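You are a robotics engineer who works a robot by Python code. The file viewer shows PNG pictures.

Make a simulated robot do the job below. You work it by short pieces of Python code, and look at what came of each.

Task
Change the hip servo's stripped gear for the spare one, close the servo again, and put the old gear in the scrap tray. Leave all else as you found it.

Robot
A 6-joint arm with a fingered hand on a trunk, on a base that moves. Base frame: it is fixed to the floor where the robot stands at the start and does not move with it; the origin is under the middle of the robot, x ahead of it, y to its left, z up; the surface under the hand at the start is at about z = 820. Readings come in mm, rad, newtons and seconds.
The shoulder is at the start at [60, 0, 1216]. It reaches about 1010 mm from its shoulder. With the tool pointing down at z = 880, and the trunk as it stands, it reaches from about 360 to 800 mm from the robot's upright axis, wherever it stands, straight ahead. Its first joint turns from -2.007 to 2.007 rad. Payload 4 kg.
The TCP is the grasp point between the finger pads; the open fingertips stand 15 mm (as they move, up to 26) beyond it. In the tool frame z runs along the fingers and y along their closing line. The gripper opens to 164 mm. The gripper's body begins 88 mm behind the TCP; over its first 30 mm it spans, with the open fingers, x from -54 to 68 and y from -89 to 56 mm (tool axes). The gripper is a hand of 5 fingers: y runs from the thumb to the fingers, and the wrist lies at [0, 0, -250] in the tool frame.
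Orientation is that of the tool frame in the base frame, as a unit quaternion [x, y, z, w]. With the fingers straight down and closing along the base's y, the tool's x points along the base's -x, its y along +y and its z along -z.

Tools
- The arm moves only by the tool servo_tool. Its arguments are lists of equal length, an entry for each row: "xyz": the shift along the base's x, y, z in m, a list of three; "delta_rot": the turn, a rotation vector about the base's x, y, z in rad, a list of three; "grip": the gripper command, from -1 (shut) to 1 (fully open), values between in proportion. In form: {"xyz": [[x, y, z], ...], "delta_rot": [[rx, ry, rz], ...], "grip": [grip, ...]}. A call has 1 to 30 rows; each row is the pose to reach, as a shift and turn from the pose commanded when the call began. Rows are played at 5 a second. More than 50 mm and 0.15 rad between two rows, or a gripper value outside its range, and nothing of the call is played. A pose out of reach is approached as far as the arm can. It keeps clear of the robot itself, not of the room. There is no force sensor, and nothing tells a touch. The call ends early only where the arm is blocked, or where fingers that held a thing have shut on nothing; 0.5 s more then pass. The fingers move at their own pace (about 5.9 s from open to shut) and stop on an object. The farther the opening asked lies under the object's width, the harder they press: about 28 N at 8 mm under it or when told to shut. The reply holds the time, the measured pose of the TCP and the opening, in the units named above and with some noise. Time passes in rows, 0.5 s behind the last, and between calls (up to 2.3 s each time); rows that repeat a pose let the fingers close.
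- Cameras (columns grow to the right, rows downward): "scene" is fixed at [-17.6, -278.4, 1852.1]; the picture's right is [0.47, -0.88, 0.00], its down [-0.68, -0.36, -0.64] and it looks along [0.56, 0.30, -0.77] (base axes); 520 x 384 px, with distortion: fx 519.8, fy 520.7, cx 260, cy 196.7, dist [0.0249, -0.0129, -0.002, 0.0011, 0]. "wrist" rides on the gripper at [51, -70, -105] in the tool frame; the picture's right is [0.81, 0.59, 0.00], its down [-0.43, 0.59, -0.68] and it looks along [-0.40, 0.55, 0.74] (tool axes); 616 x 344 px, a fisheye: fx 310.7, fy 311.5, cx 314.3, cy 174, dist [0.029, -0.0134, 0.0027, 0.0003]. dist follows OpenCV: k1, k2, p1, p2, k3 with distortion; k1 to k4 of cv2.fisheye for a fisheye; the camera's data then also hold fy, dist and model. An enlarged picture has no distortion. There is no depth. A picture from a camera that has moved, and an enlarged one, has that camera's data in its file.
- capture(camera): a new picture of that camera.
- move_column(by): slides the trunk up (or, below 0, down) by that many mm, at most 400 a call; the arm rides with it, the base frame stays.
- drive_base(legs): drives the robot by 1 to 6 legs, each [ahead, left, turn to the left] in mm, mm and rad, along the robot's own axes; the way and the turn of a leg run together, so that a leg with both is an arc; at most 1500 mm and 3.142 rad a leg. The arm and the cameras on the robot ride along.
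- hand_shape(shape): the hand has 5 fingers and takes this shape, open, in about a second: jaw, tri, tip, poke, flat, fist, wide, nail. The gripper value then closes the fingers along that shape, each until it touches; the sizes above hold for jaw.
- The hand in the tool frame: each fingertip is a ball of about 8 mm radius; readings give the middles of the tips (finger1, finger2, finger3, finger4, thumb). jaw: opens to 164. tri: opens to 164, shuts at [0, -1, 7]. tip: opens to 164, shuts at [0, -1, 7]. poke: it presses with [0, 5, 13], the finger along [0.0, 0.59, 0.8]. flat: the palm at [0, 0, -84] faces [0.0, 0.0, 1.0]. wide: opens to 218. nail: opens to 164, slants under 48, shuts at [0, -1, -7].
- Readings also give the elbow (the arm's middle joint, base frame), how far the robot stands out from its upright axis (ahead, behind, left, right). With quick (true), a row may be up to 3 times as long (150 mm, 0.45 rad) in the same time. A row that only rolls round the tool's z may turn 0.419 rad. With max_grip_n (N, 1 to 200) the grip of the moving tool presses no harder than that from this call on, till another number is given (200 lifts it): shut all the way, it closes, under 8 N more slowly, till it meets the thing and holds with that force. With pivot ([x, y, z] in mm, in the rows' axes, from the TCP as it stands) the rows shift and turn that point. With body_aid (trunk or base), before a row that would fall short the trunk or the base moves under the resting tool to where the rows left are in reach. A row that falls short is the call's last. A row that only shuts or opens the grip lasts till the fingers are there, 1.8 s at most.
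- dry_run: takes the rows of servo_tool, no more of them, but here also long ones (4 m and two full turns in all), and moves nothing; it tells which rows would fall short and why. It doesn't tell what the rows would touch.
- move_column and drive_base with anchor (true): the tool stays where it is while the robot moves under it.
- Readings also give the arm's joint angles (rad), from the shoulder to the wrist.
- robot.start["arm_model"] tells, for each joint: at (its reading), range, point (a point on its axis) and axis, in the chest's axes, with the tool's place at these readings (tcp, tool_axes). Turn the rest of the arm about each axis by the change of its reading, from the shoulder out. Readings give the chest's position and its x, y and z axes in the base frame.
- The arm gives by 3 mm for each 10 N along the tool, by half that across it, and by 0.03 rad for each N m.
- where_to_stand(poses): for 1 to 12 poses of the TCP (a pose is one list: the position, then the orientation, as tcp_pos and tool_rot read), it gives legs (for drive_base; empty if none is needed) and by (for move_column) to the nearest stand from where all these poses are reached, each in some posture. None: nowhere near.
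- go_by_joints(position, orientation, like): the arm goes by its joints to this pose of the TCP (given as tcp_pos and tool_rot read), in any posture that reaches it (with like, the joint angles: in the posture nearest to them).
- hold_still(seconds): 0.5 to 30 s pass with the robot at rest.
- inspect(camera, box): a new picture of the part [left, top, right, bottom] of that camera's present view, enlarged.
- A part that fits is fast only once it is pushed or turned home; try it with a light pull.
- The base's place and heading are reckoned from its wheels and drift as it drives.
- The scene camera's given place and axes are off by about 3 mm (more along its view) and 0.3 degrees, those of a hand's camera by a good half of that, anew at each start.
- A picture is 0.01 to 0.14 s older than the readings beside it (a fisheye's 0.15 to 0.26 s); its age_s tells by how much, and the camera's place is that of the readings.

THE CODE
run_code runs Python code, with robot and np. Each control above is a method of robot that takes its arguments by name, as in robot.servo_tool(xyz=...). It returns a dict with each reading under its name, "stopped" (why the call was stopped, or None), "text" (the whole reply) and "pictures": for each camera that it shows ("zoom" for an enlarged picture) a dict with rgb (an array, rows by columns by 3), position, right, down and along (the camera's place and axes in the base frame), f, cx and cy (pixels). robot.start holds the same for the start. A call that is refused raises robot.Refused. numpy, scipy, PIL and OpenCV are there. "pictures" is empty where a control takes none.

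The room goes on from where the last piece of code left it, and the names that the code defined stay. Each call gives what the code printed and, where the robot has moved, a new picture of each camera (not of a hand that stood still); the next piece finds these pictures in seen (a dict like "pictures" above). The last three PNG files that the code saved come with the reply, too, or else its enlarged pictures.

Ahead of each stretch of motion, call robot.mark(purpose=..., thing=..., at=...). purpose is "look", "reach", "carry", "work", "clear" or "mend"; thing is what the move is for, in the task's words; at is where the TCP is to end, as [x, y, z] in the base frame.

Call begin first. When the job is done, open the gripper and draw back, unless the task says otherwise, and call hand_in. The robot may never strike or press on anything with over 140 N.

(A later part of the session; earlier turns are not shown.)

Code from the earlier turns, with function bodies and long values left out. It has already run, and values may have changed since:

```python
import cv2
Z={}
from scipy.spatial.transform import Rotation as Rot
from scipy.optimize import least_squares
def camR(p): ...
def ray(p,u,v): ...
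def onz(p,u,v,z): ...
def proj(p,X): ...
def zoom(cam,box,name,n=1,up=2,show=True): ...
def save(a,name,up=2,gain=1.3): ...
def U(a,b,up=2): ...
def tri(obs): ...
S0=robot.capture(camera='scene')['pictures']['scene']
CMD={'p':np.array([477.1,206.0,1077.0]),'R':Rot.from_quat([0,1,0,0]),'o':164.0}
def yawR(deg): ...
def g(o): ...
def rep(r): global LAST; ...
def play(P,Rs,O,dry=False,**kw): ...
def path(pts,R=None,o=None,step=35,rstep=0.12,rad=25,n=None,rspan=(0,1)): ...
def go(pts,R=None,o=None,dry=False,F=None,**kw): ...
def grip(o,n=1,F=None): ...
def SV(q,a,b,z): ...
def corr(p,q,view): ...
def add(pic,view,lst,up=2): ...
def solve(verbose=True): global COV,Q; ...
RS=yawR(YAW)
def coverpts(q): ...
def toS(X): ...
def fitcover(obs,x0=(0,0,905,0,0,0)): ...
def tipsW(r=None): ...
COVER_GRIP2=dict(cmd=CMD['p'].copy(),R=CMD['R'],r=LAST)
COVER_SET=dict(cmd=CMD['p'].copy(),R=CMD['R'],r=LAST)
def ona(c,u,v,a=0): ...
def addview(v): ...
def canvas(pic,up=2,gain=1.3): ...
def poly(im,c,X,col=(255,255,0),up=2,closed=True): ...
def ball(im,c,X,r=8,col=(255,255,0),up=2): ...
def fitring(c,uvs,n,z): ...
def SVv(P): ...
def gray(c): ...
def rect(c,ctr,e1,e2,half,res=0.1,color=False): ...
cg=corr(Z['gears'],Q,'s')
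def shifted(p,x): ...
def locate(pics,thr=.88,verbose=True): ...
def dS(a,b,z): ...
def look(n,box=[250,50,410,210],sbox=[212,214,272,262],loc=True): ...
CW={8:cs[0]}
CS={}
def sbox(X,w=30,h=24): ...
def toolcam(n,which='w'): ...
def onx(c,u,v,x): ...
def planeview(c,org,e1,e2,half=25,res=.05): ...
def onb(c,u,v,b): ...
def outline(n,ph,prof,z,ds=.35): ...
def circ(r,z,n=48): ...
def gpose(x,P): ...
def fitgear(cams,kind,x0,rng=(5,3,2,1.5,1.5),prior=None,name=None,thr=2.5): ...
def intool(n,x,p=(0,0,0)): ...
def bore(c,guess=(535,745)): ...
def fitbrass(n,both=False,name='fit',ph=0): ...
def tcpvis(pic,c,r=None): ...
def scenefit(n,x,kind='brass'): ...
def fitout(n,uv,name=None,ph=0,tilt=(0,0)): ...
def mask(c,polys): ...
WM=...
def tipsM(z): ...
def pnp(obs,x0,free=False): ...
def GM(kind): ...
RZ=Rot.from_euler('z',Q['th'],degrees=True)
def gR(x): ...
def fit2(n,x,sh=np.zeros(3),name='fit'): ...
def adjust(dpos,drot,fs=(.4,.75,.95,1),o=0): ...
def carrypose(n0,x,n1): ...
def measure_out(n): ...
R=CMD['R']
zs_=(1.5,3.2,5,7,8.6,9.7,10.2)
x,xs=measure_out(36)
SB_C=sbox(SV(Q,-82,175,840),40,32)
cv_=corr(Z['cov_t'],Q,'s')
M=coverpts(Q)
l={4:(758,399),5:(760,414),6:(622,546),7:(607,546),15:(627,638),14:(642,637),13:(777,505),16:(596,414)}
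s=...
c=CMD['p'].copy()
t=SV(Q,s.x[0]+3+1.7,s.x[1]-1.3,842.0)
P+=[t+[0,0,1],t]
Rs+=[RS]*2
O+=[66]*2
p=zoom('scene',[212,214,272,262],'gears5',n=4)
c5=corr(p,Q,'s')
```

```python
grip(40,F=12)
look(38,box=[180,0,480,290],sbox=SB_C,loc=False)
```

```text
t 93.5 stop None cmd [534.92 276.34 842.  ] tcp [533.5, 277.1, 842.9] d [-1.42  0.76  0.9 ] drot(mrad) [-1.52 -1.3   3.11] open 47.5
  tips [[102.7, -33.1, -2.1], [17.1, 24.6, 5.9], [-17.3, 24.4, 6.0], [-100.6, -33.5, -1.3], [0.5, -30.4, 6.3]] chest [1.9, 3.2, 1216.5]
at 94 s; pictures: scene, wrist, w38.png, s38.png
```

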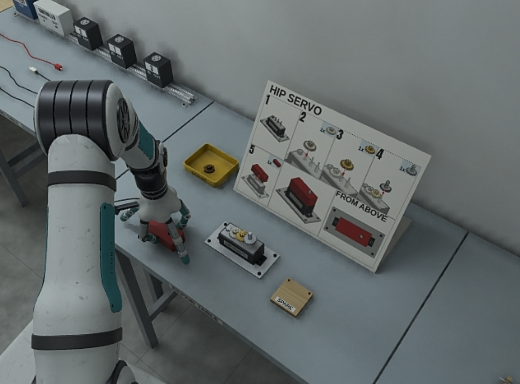

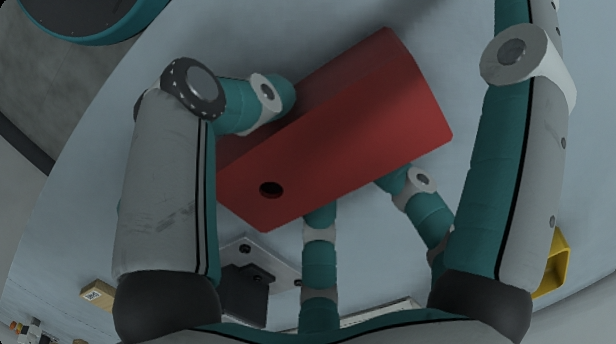

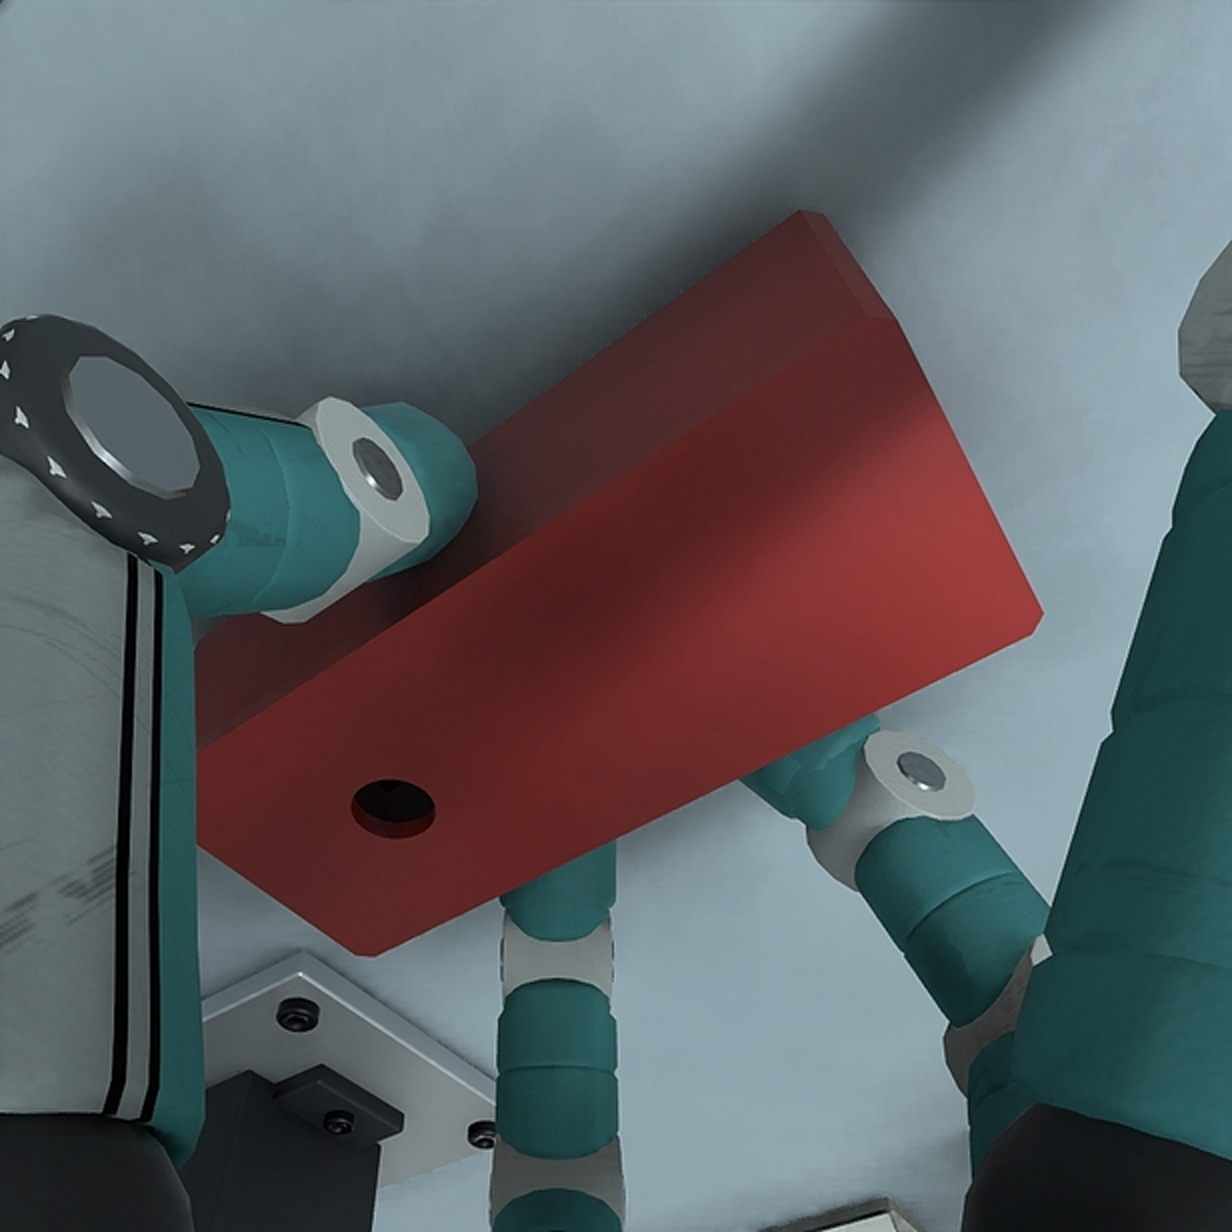

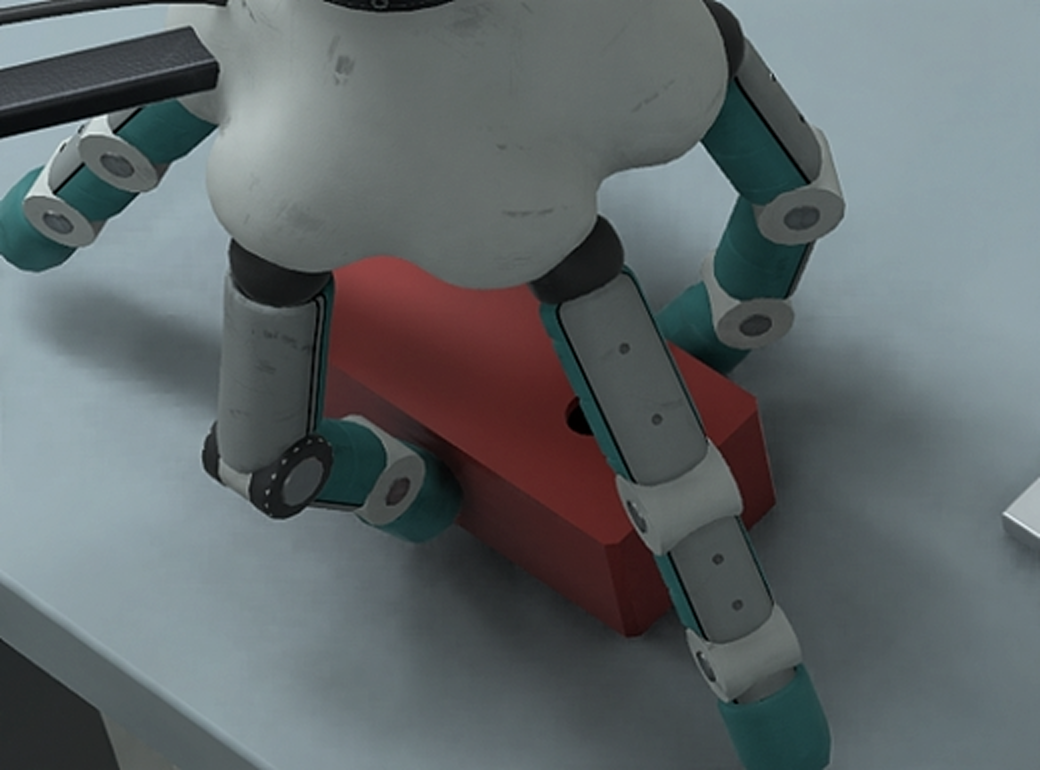

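```python
c=CMD['p'].copy();t=COVER_GRIP2['cmd']+[0,0,26]+dS(0.5,-0.3,0)
robot.mark(purpose='carry',thing="the hip servo's cover",at=[587,89,889])
P,Rs,O=path([[c[0],c[1],968],[t[0],t[1],968],t+[0,0,8]],RS,rad=25,step=32)
P+=[t+[0,0,3],t+[0,0,.5],t];Rs+=[RS]*3;O+=[40]*3
print(np.array([toS(p) for p in P]))
play(P,Rs,O)
SB_S=[198,210,288,280]
look(39,box=[180,0,480,290],sbox=SB_S)
```

```text
[[-78.95 175.32 847.54]
 [-78.95 175.32 864.15]
 [-78.95 175.32 891.61]
 [-78.95 175.32 922.62]
 [-78.32 173.98 953.48]
 [-67.75 151.75 968.  ]
 [-54.43 123.75 968.  ]
 [-41.12  95.74 968.  ]
 [-27.8   67.74 968.  ]
 [-14.49  39.74 968.  ]
 [ -1.22  11.82 966.89]
 [  4.63  -0.48 945.65]
 [  4.63  -0.48 929.04]
 [  4.63  -0.48 923.5 ]
 [  4.63  -0.48 918.5 ]
 [  4.63  -0.48 916.  ]
 [  4.63  -0.48 915.5 ]]
t 97.4 stop None cmd [589.52  89.5  915.5 ] tcp [588.0, 89.9, 916.3] d [-1.52  0.4   0.8 ] drot(mrad) [-1.52 -1.3   3.11] open 46.5
  tips [[100.7, -32.1, -0.1], [18.6, 24.4, 6.0], [-18.9, 23.8, 6.1], [-88.0, -29.3, 5.0], [0.3, -30.7, 5.8]] chest [2.2, 1.6, 1216.4]
tcp by sight [  2.64   1.06 916.37] read [  3.07  -0.33 916.3 ] cmd [  4.63  -0.48 915.5 ]
at 97 s; pictures: scene, wrist, w39.png, s39.png
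```

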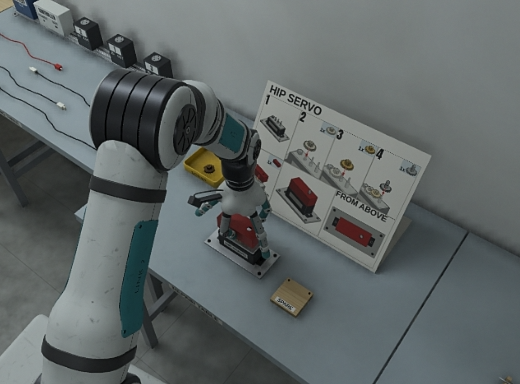

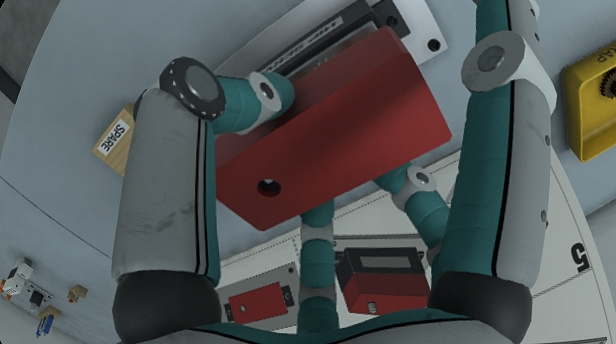

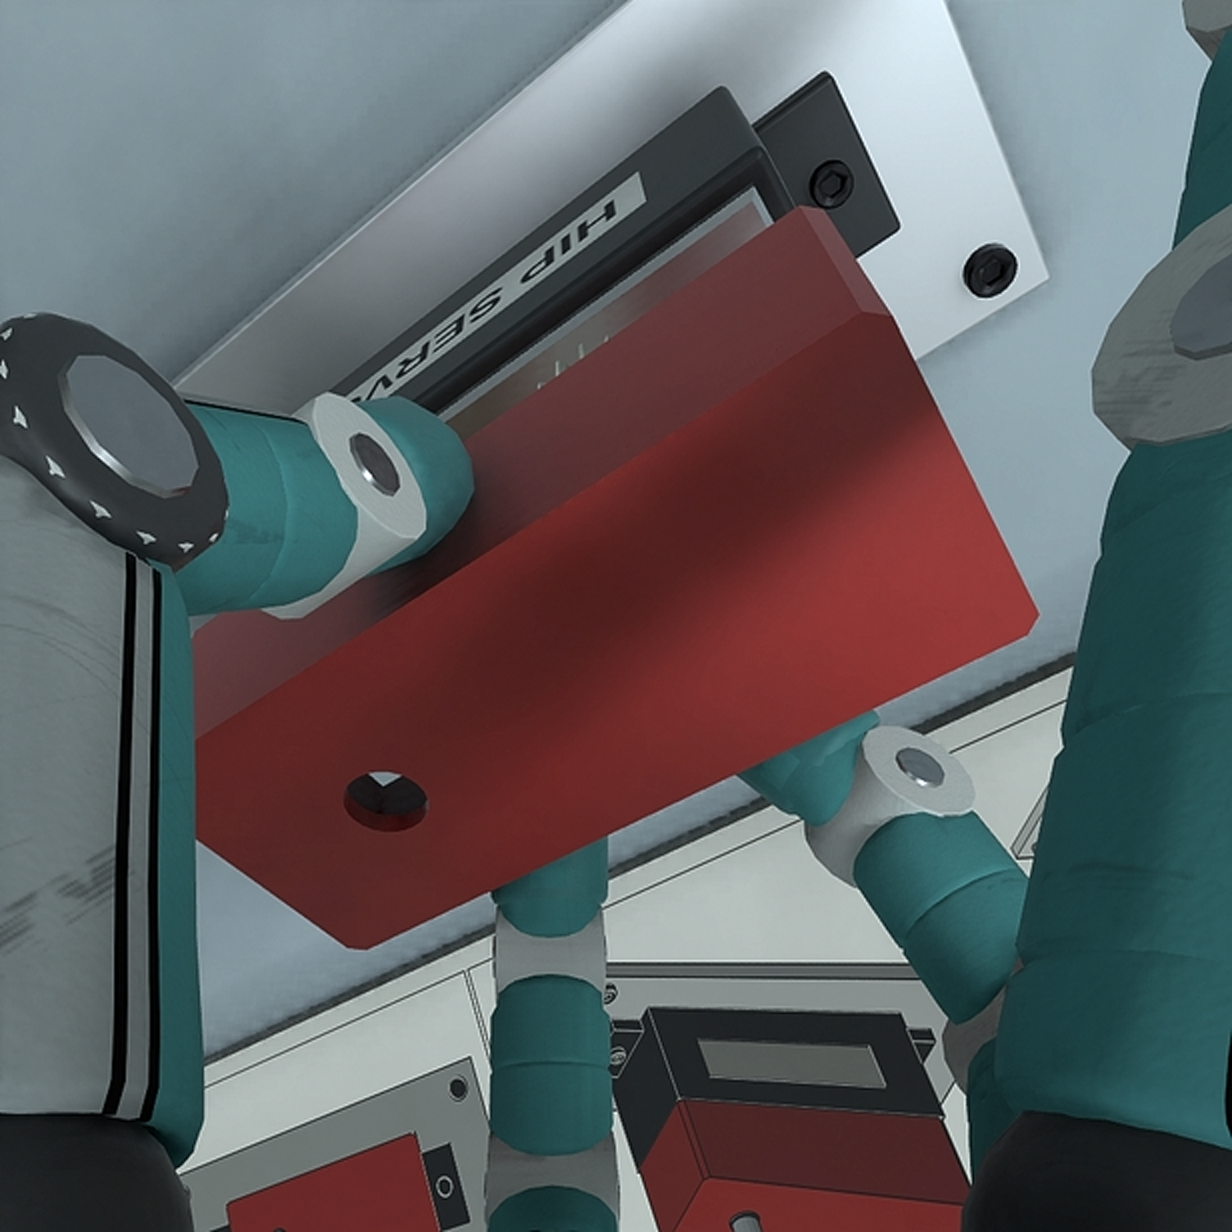

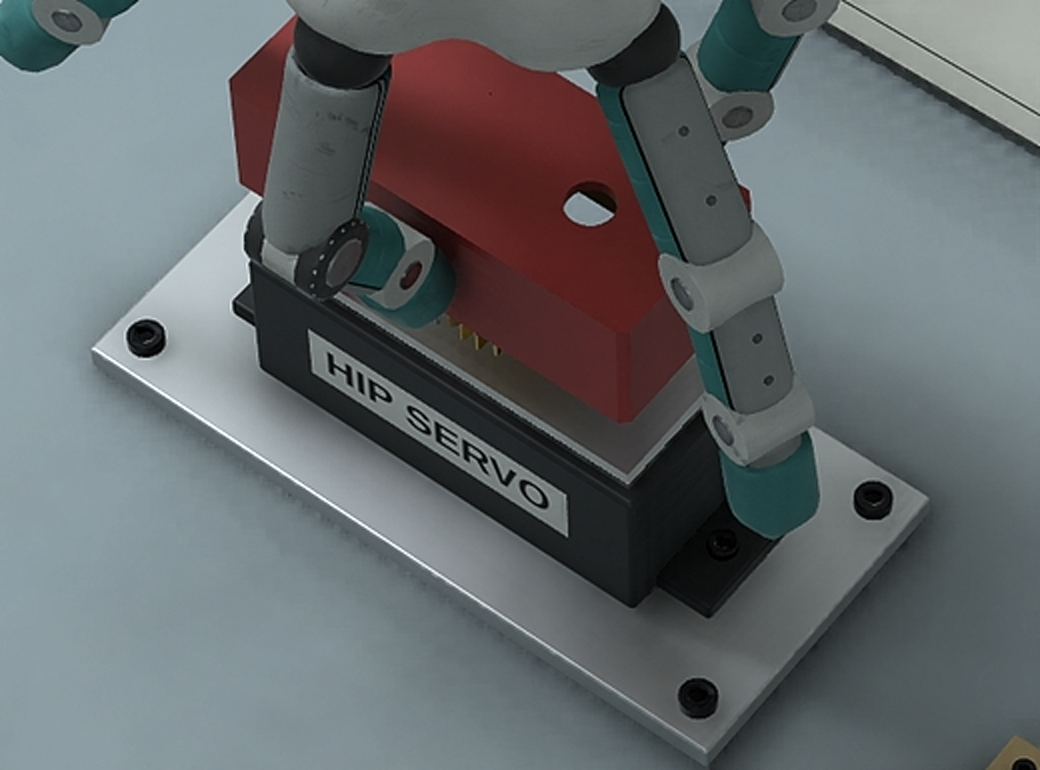

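```python
locate(['w39','w39b'])
WC={0:(860,312),1:(892,315),2:(1039,615),3:(1028,634),4:(368,949),5:(348,947),8:(798,206),9:(823,210),16:(386,801)}
xc=fitcover([(CW[39],WC)],x0=(0,0,924,0,0,0))
xc=fitcover([(CW[39],WC),(CS[39],{1:(229,80),6:(631,332),7:(616,333),14:(633,422),15:(618,423),16:(590,204),8:(240,182)})],x0=(0,0,924,0,0,0))
print('as taken off');fitcover([(corr(Z['w5'],Q,'v5'),{0:(861,318),1:(893,321),4:(377,952),5:(357,950),8:(802,213),9:(826,217),16:(394,804)}),(corr(Z['s5'],Q,'s'),{1:(234,88),6:(636,339),7:(621,340),14:(638,429),15:(623,430),16:(595,211)})],x0=(0,0,924,0,0,0))
Pc=Rot.from_rotvec(np.radians(xc[3:])).apply(coverpts(Q))+xc[:3];print((Pc-coverpts(Q))[8:])
```

```text
locate [-0.71  0.22 -1.57  0.28  0.17 -0.24] [(2, 0.1), (3, 0.1), (4, 0.1), (5, 0.1), (6, 0.2), (7, 0.2), (17, 0.4), (21, 0.1), (2, 0.2), (3, 0.1), (4, 0.1), (5, 0.1), (6, 0.1), (7, 0.1), (17, 0.2), (21, 0.5)]
tcp by sight [  2.64   1.06 916.37] read [  3.07  -0.33 916.3 ] cmd [  4.63  -0.48 915.5 ]
cover top centre (a,b,z), rot deg [ -0.37   1.65 924.42   0.42  -0.26   0.21] rms 0.37137338369376766
cover top centre (a,b,z), rot deg [ -0.15   1.6  924.18   0.37  -0.41   0.26] rms 0.6019153346651278
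as taken off
cover top centre (a,b,z), rot deg [ -0.2    0.1  922.71   0.25  -0.4    0.41] rms 0.436540728869915
[[ -0.15   1.71 924.35]
 [ -0.16   1.71 924.38]
 [ -0.16   1.9  924.66]
 [ -0.16   1.91 924.67]
 [  0.31   1.91 924.02]
 [  0.32   1.9  923.99]
 [  0.32   1.72 923.71]
 [  0.31   1.71 923.7 ]
 [ -0.03   1.6  924.01]]
at 97 s; pictures: none, as the robot has not moved
```

```python
XC39=xc.copy();GT=np.array([0.5,-2.8,-8])
def coverpose(n):
    A=camR(CW[n]).T@camR(CW[39]);p=CW[n]['position']+A@(SVv(XC39[:3])[0]-CW[39]['position'])
    R=RZ.inv()*Rot.from_matrix(A)*RZ*Rot.from_rotvec(np.radians(XC39[3:]));x=np.r_[toS(p)-[0,0,Q['zt']],np.degrees(R.as_rotvec())];print('cover off seat',x);return x
adjust((0.2,-1.4,-11),(-0.3,0.35,-0.25),fs=(.25,.55,.8,.96,1),o=40)
look(40,box=[180,0,480,290],sbox=SB_S);coverpose(40);
```

```text
t 98.6 stop None cmd [589.43  88.04 904.49] tcp [588.0, 89.3, 906.5] d [-1.43  1.26  2.01] drot(mrad) [-0.98 -0.76  4.66] open 46.9
  tips [[100.7, -32.1, -0.1], [18.6, 24.4, 6.0], [-18.9, 23.8, 6.1], [-88.0, -29.3, 5.0], [0.3, -30.7, 5.8]] chest [2.2, 1.5, 1216.5]
tcp by sight [  3.06  -1.28 906.52] read [  3.17  -0.92 906.5 ] cmd [  4.78  -1.94 904.49]
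cover off seat [ 0.34 -0.69 17.67  0.01  0.11  0.24]
at 99 s; pictures: scene, wrist, w40.png, s40.png
```

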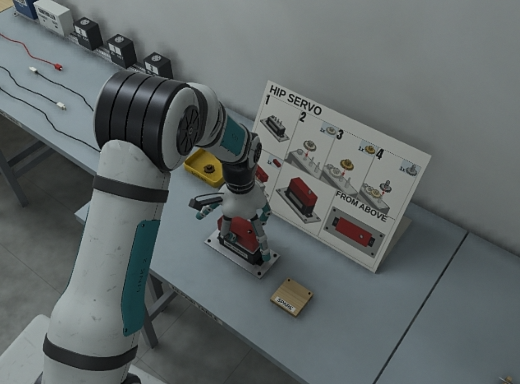

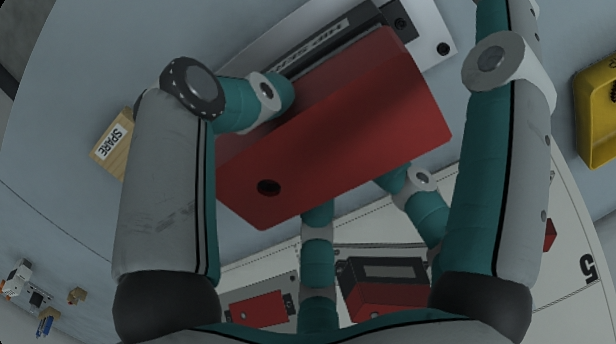

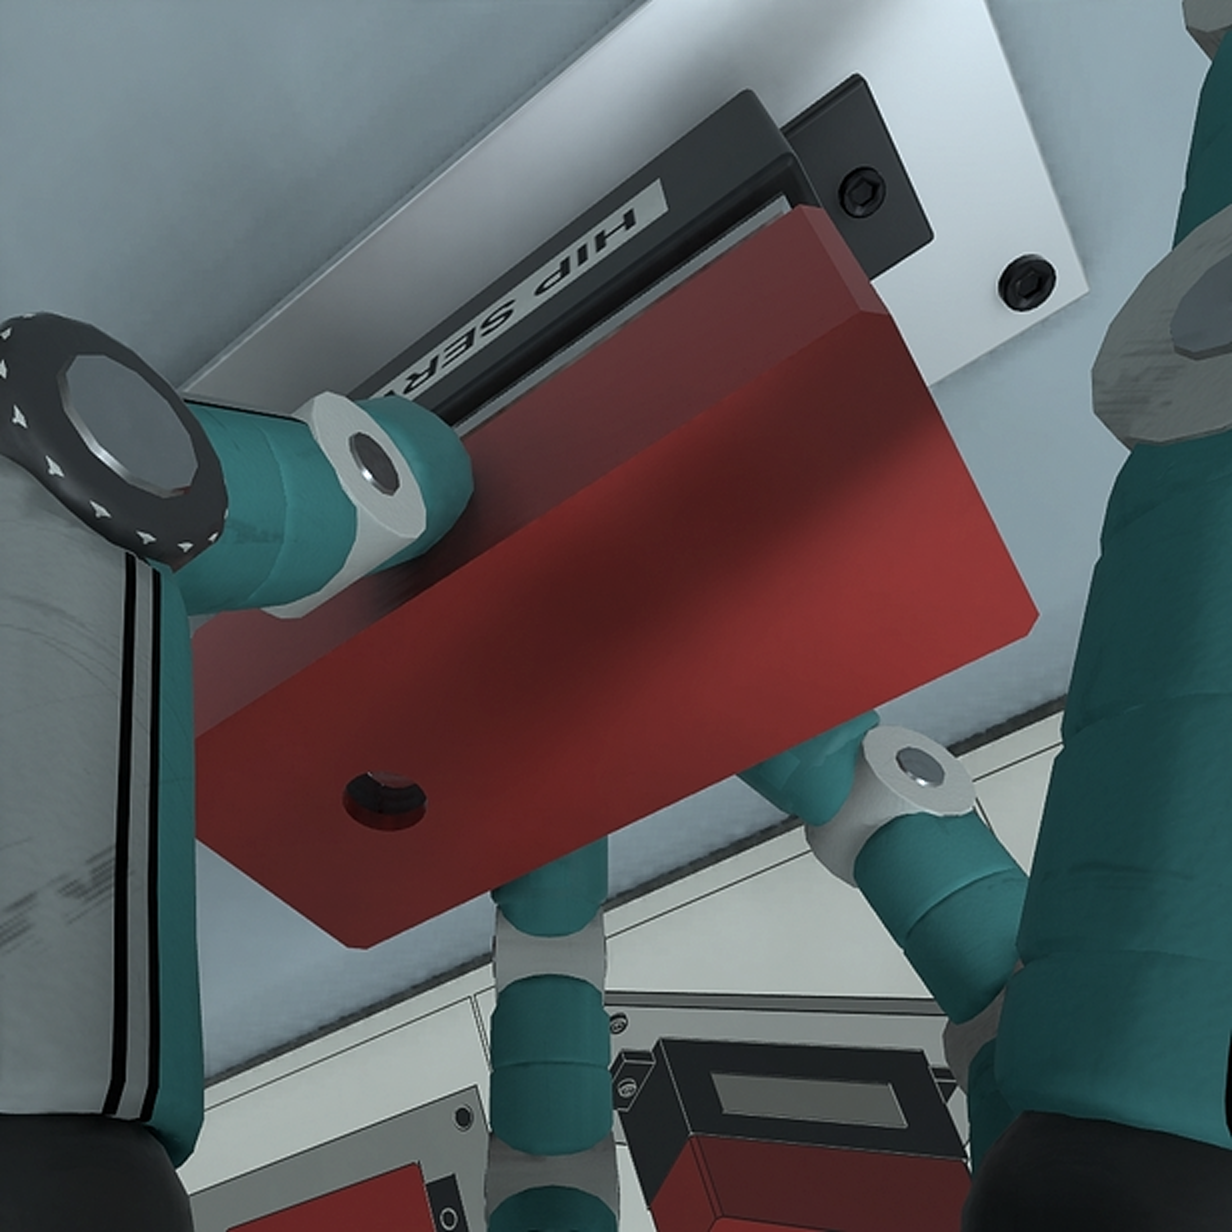

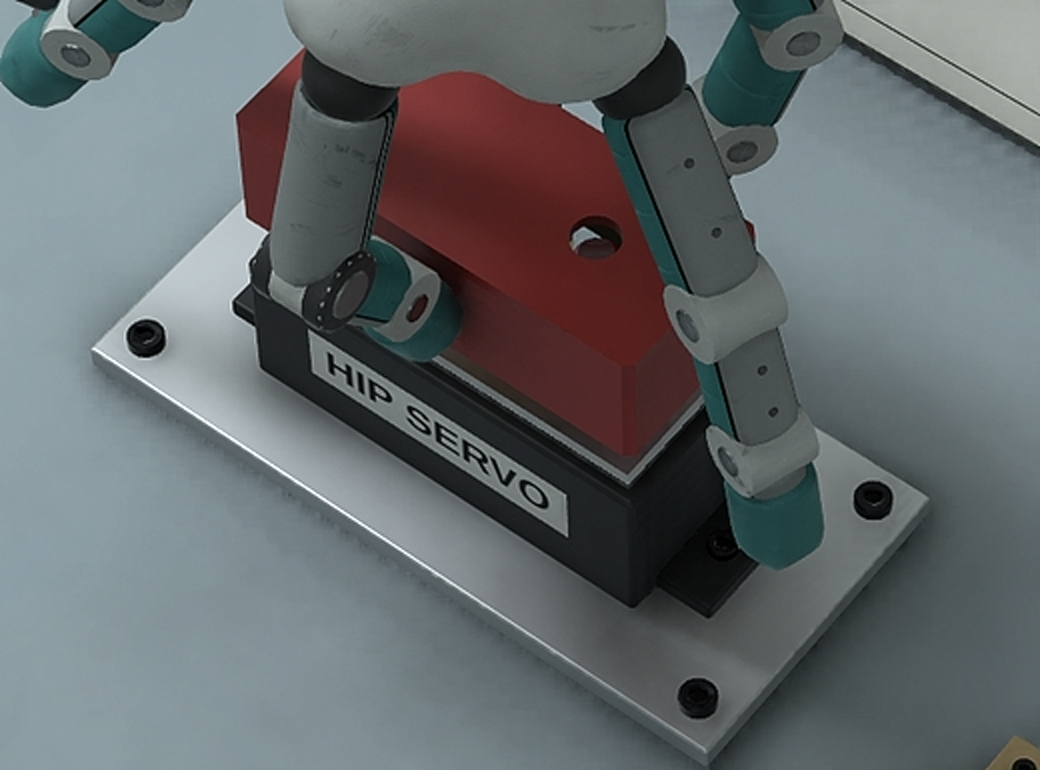

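```python
c=CMD['p'].copy();R=CMD['R']
zs_=(1.5,3.3,5.5,8,10.5,12.7,14.7,16,16.5)
play([c+dS(-0.2,.4,-z) for z in zs_],[R]*len(zs_),[40]*len(zs_))
look(41,box=[180,0,480,290],sbox=SB_S);coverpose(41);
```

```text
t 100.7 stop None cmd [589.3   88.46 887.99] tcp [587.9, 89.0, 889.5] d [-1.4   0.54  1.51] drot(mrad) [-0.98 -0.76  4.66] open 46.4
  tips [[100.7, -32.1, -0.1], [18.6, 24.4, 6.0], [-18.9, 23.8, 6.1], [-88.0, -29.3, 5.0], [0.3, -30.7, 5.8]] chest [2.3, 1.5, 1216.5]
tcp by sight [  3.32  -0.14 890.29] read [  3.12  -1.23 889.5 ] cmd [  4.58  -1.54 887.99]
cover off seat [0.59 0.44 1.44 0.06 0.04 0.28]
at 101 s; pictures: scene, wrist, w41.png, s41.png
```

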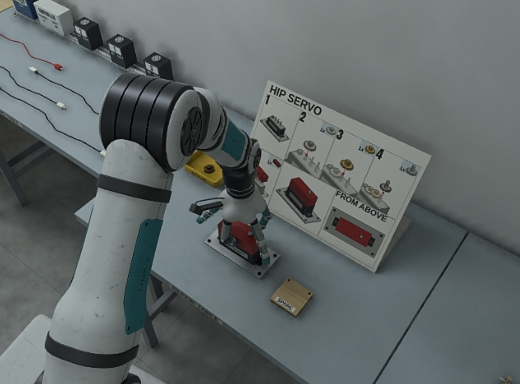

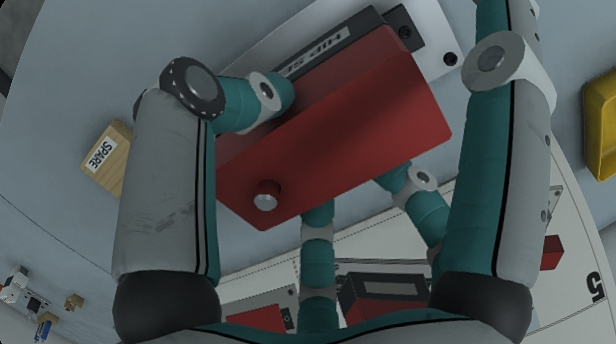

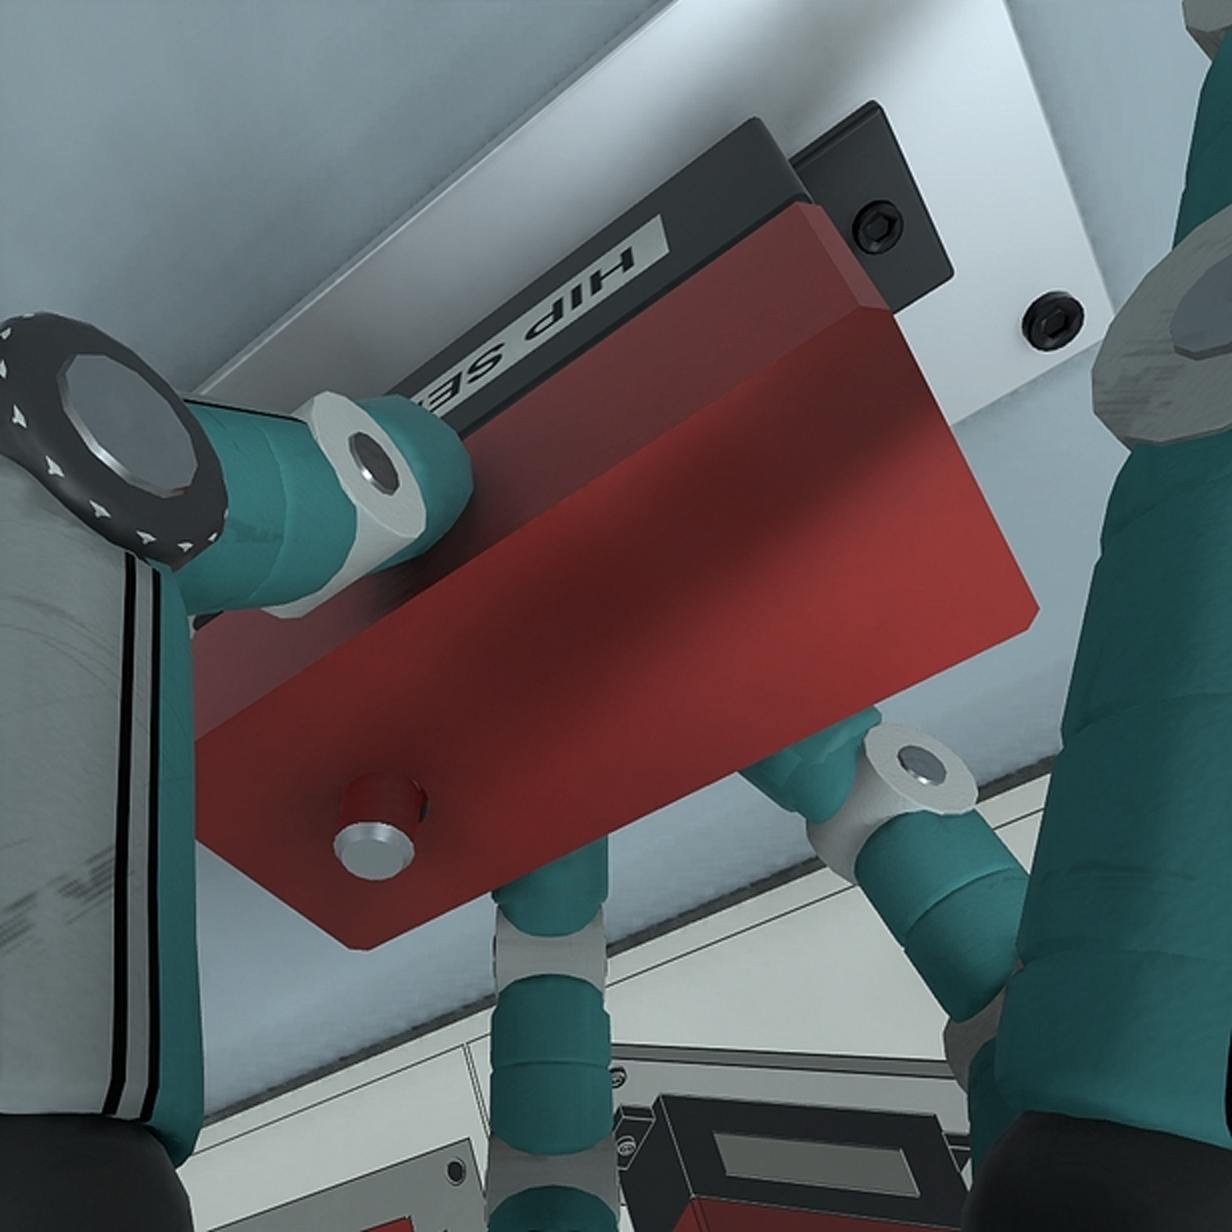

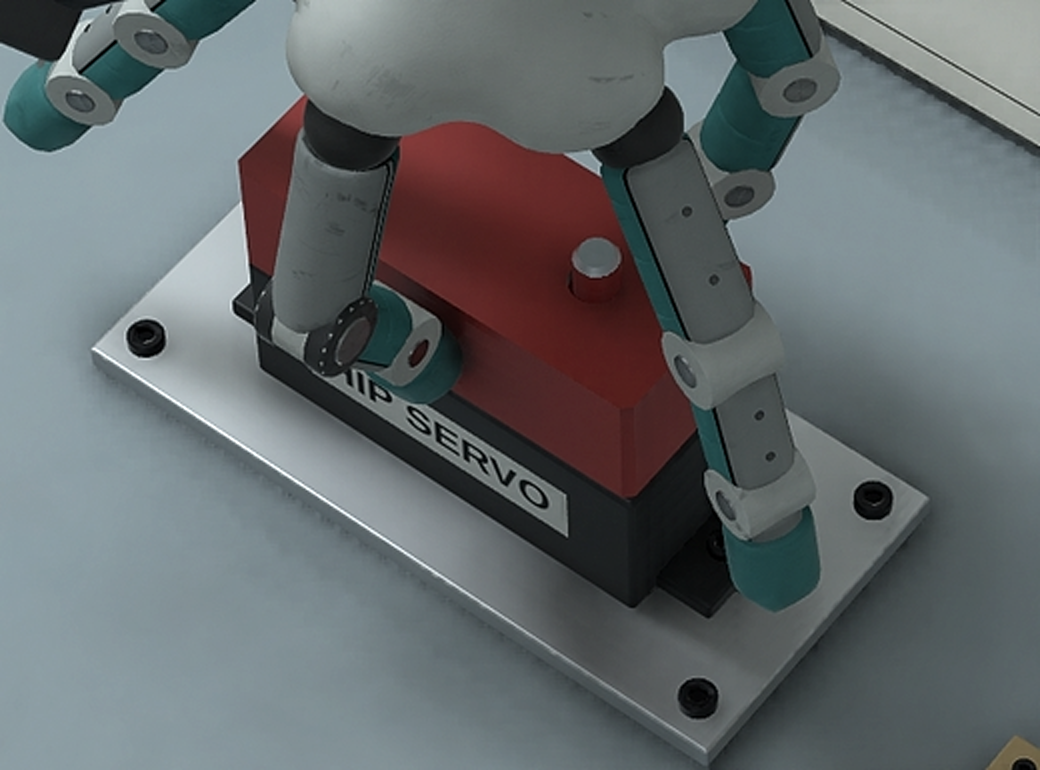

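```python
def covshift(pic):
    out=[]
    f=lambda a:(lambda g_:g_[...,0]-g_[...,1])(a.astype(np.float32))
    A=cv2.resize(f(Z['servo']['rgb']),None,fx=4,fy=4,interpolation=cv2.INTER_CUBIC);B=cv2.resize(f(Z[pic]['rgb']),None,fx=4,fy=4,interpolation=cv2.INTER_CUBIC)
    for u,v in((630,500),(630,413),(246,168)):
        u*=2;v*=2;h=36;m=cv2.matchTemplate(B[v-h-40:v+h+40,u-h-40:u+h+40],A[v-h:v+h,u-h:u+h],cv2.TM_CCOEFF_NORMED);j,k=np.unravel_index(m.argmax(),m.shape)
        out.append(((k-40)/2/4.8,-(j-40)/2/2.8,m.max()))
    print('cover vs start: sideways mm, up mm, match\n',np.array(out))
covshift('s4a');covshift('s41')
c=CMD['p'].copy();R=CMD['R'];C_LIP=c.copy()
robot.mark(purpose='work',thing="the hip servo's cover",at=[587.5,89,885])
zs_=(0,1.5,3.2,5,6.5,7)
play([c+dS(-0.3,-.3,-z) for z in zs_],[R]*len(zs_),[38]*len(zs_),max_grip_n=26)
look(42,box=[180,0,480,290],sbox=SB_S);coverpose(42);covshift('s42')
```

```text
cover vs start: sideways mm, up mm, match
 [[ 0.    0.89  1.  ]
 [-0.21  1.07  0.98]
 [-0.31  0.54  0.99]]
cover vs start: sideways mm, up mm, match
 [[-0.31  1.96  1.  ]
 [-0.62  2.5   0.96]
 [-0.83  1.25  0.99]]
t 102.2 stop None cmd [588.95  88.22 880.99] tcp [588.8, 88.6, 887.5] d [-0.15  0.38  6.51] drot(mrad) [ 1.84 -0.99  4.65] open 47.2
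  tips [[91.0, -29.3, 4.1], [17.0, 23.2, 6.1], [-18.0, 23.2, 4.5], [-89.6, -29.2, 4.5], [-0.2, -30.3, 6.1]] chest [1.3, 1.1, 1215.9]
tcp by sight [  3.06  -0.74 887.27] read [  4.07  -1.48 887.5 ] cmd [  4.28  -1.84 880.99]
cover off seat [ 0.32 -0.17 -1.58  0.14 -0.05  0.25]
cover vs start: sideways mm, up mm, match
 [[ 0.31  0.18  1.  ]
 [ 0.    0.36  0.96]
 [-0.1  -0.89  0.99]]
at 102 s; pictures: scene, wrist, w42.png, s42.png
```

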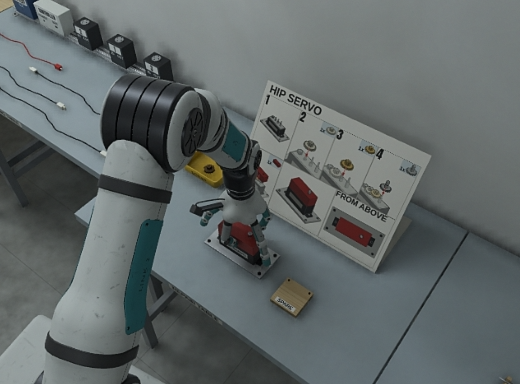

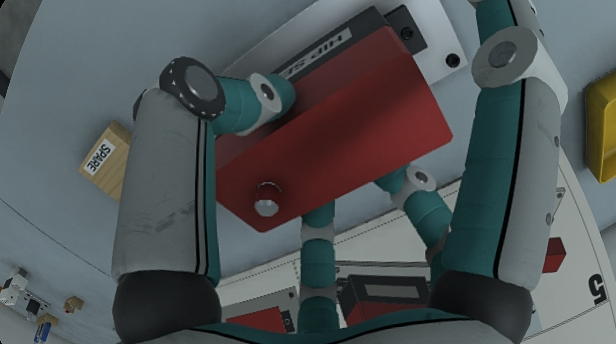

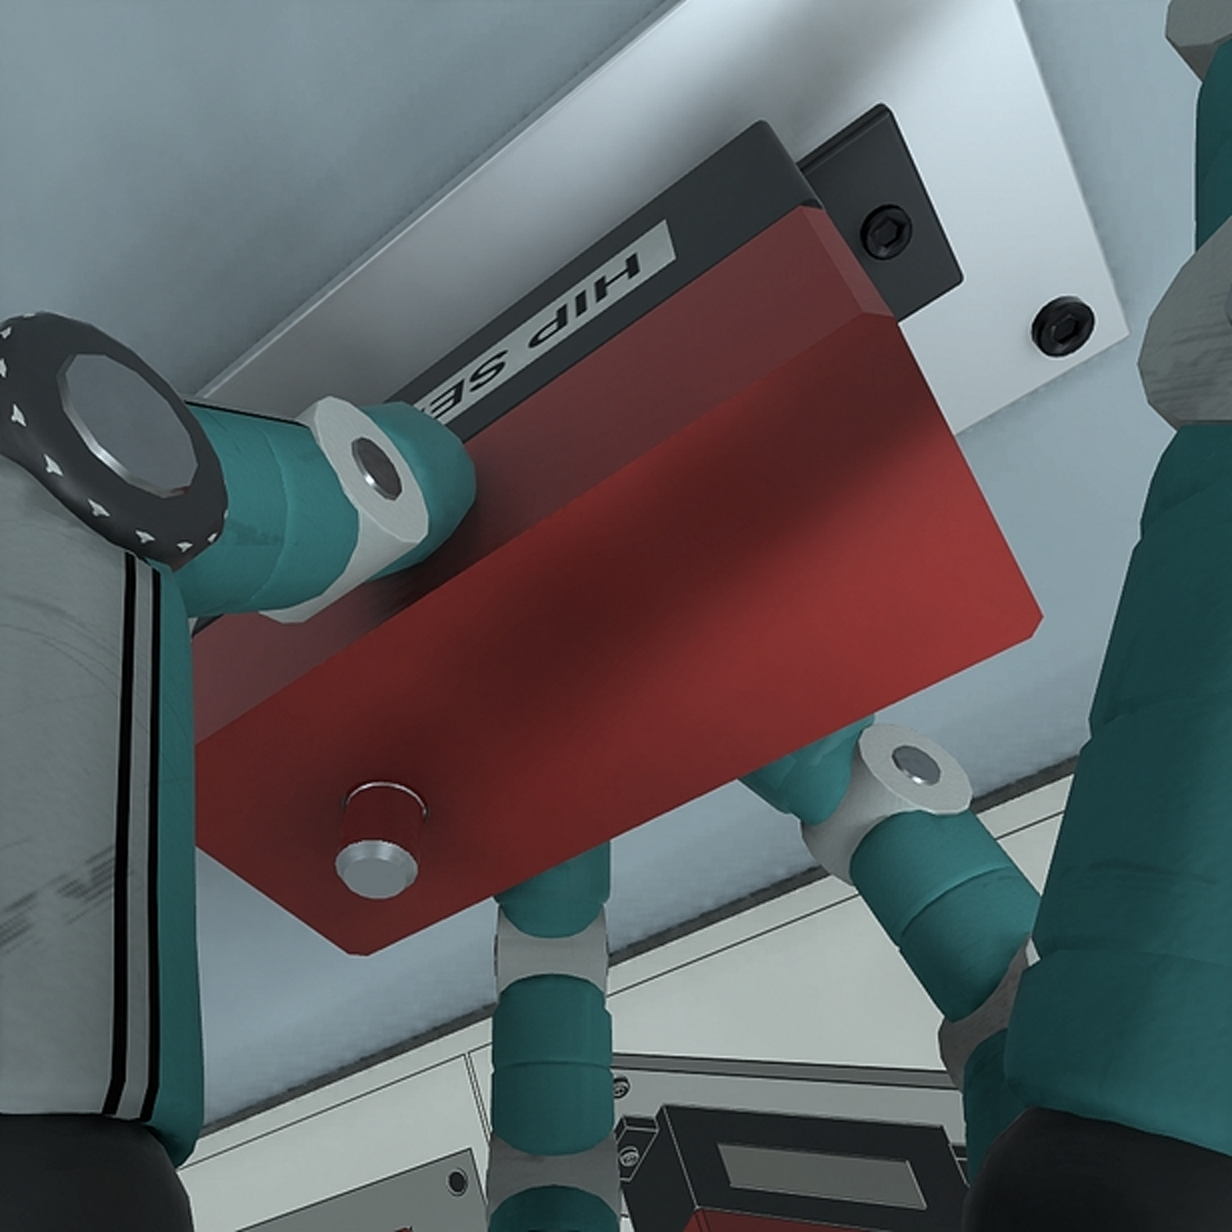

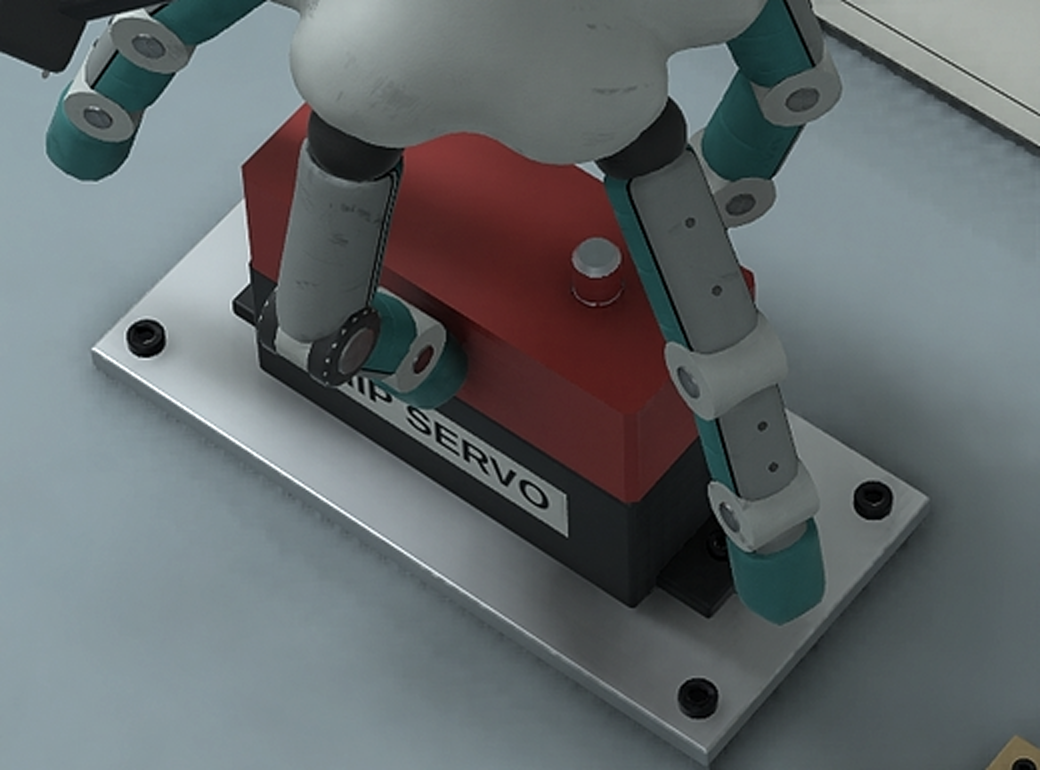

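```python
c=CMD['p'].copy();R=CMD['R']
robot.mark(purpose='work',thing="the hip servo's cover",at=[587.5,89,890])
zs_=(2.5,5,7,8,8.3)
play([c+[0,0,z] for z in zs_],[R]*len(zs_),[38]*len(zs_))
look(43,box=[180,0,480,290],sbox=SB_S);coverpose(43);covshift('s43')
```

```text
t 103.4 stop None cmd [588.95  88.22 889.29] tcp [588.2, 88.6, 888.3] d [-0.75  0.38 -0.99] drot(mrad) [0.54 0.53 3.13] open 46.9
  tips [[89.0, -28.6, 4.5], [17.0, 23.2, 6.1], [-16.8, 23.8, 6.4], [-89.6, -29.2, 4.5], [-0.2, -30.3, 6.1]] chest [4.3, 1.4, 1215.5]
tcp by sight [  3.05  -0.94 887.95] read [  3.48  -1.58 888.3 ] cmd [  4.28  -1.84 889.29]
cover off seat [ 0.33 -0.37 -0.9   0.17  0.11  0.19]
cover vs start: sideways mm, up mm, match
 [[ 0.31  0.36  1.  ]
 [ 0.    0.18  0.94]
 [-0.21 -0.89  0.99]]
at 103 s; pictures: scene, wrist, w43.png, s43.png
```

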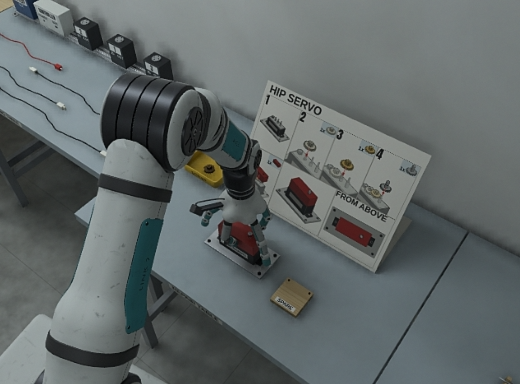

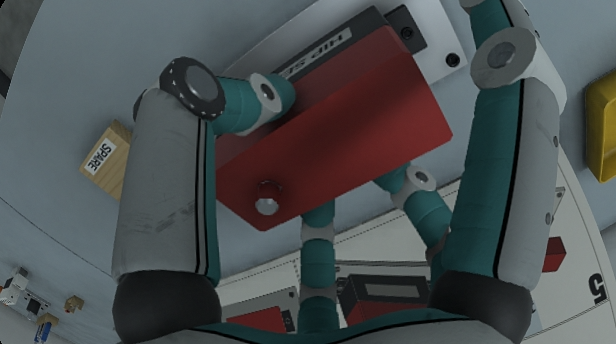

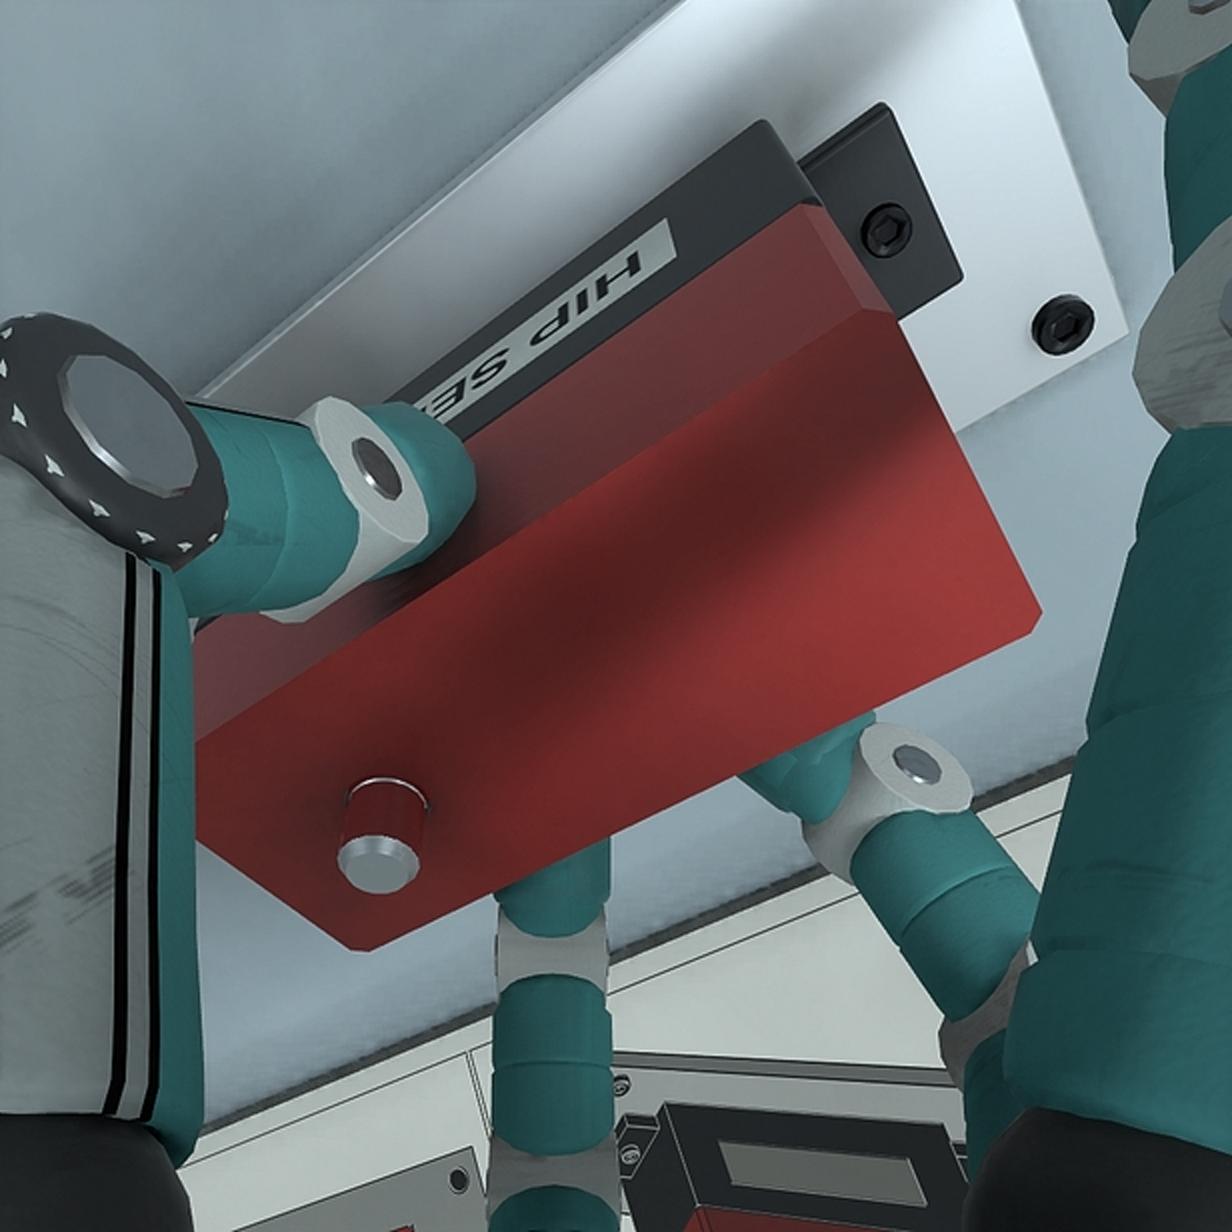

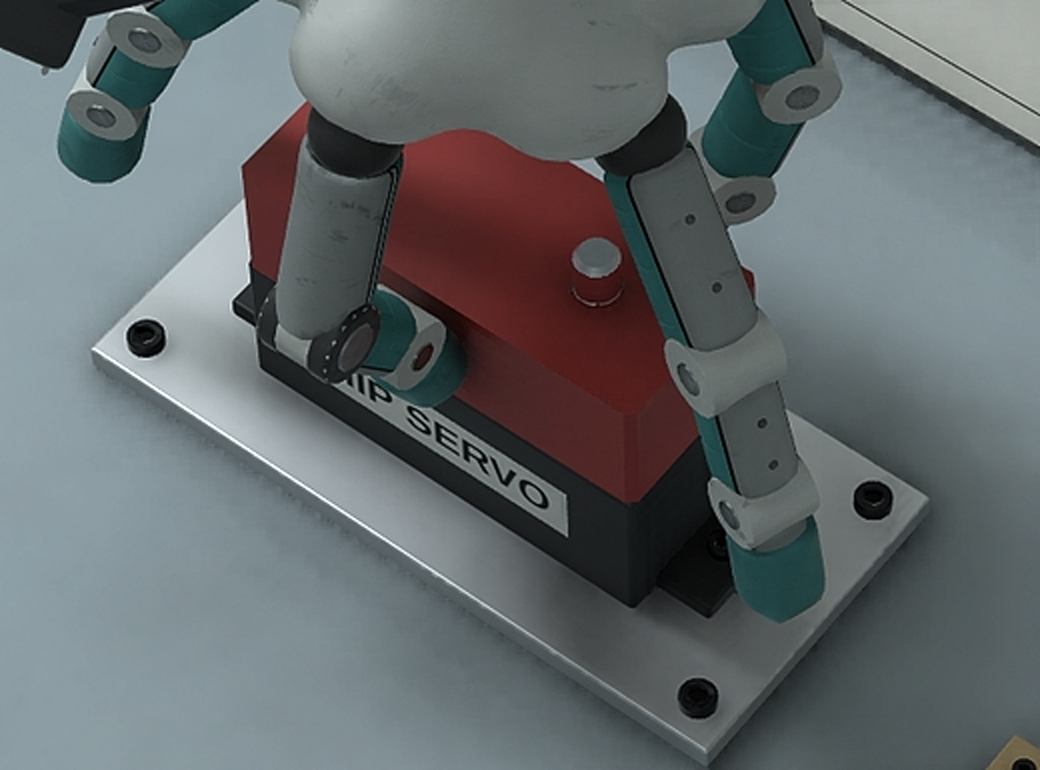

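```python
c=CMD['p']-[0,0,2];R=CMD['R']
robot.mark(purpose='clear',thing="the hip servo's cover",at=[480,200,1060])
play([c,c],[R]*2,[66]*2)
P,Rs,O=path([c+[0,0,90],[482,200,1060]],o=164,rad=50,step=22)
play(P,Rs,O)
zoom('scene',SB_S,'fin',n=4);covshift('fin')
zoom('scene',[175,130,250,200],'tray3',n=3)
S9=robot.capture(camera='scene')['pictures']['scene']
save(np.hstack([S0['rgb'],S9['rgb']]),'cmp',1.5)
```

```text
t 104.3 stop None cmd [588.95  88.22 887.29] tcp [588.3, 88.6, 888.7] d [-0.65  0.38  1.41] drot(mrad) [0.54 0.53 3.13] open 52.5
  tips [[89.9, -29.7, 4.0], [18.2, 26.1, 5.9], [-17.7, 25.4, 5.8], [-89.8, -29.5, 4.5], [-0.2, -32.9, 6.1]] chest [2.8, 1.2, 1217.6]
t 107.8 stop None cmd [ 482.  200. 1060.] tcp [480.3, 201.0, 1060.0] d [-1.7  1.   0. ] drot(mrad) [-3.8  -0.53  5.97] open 163.5
  tips [[111.5, -35.7, -9.4], [52.8, 72.7, 5.5], [-53.0, 72.3, 6.4], [-113.0, -36.8, -10.1], [0.2, -90.6, 6.5]] chest [0.8, 0.7, 1216.4]
cover vs start: sideways mm, up mm, match
 [[ 0.31  0.18  1.  ]
 [ 0.21  0.18  1.  ]
 [-0.1  -0.54  1.  ]]
at 108 s; pictures: scene, wrist, fin.png, tray3.png, cmp.png
```

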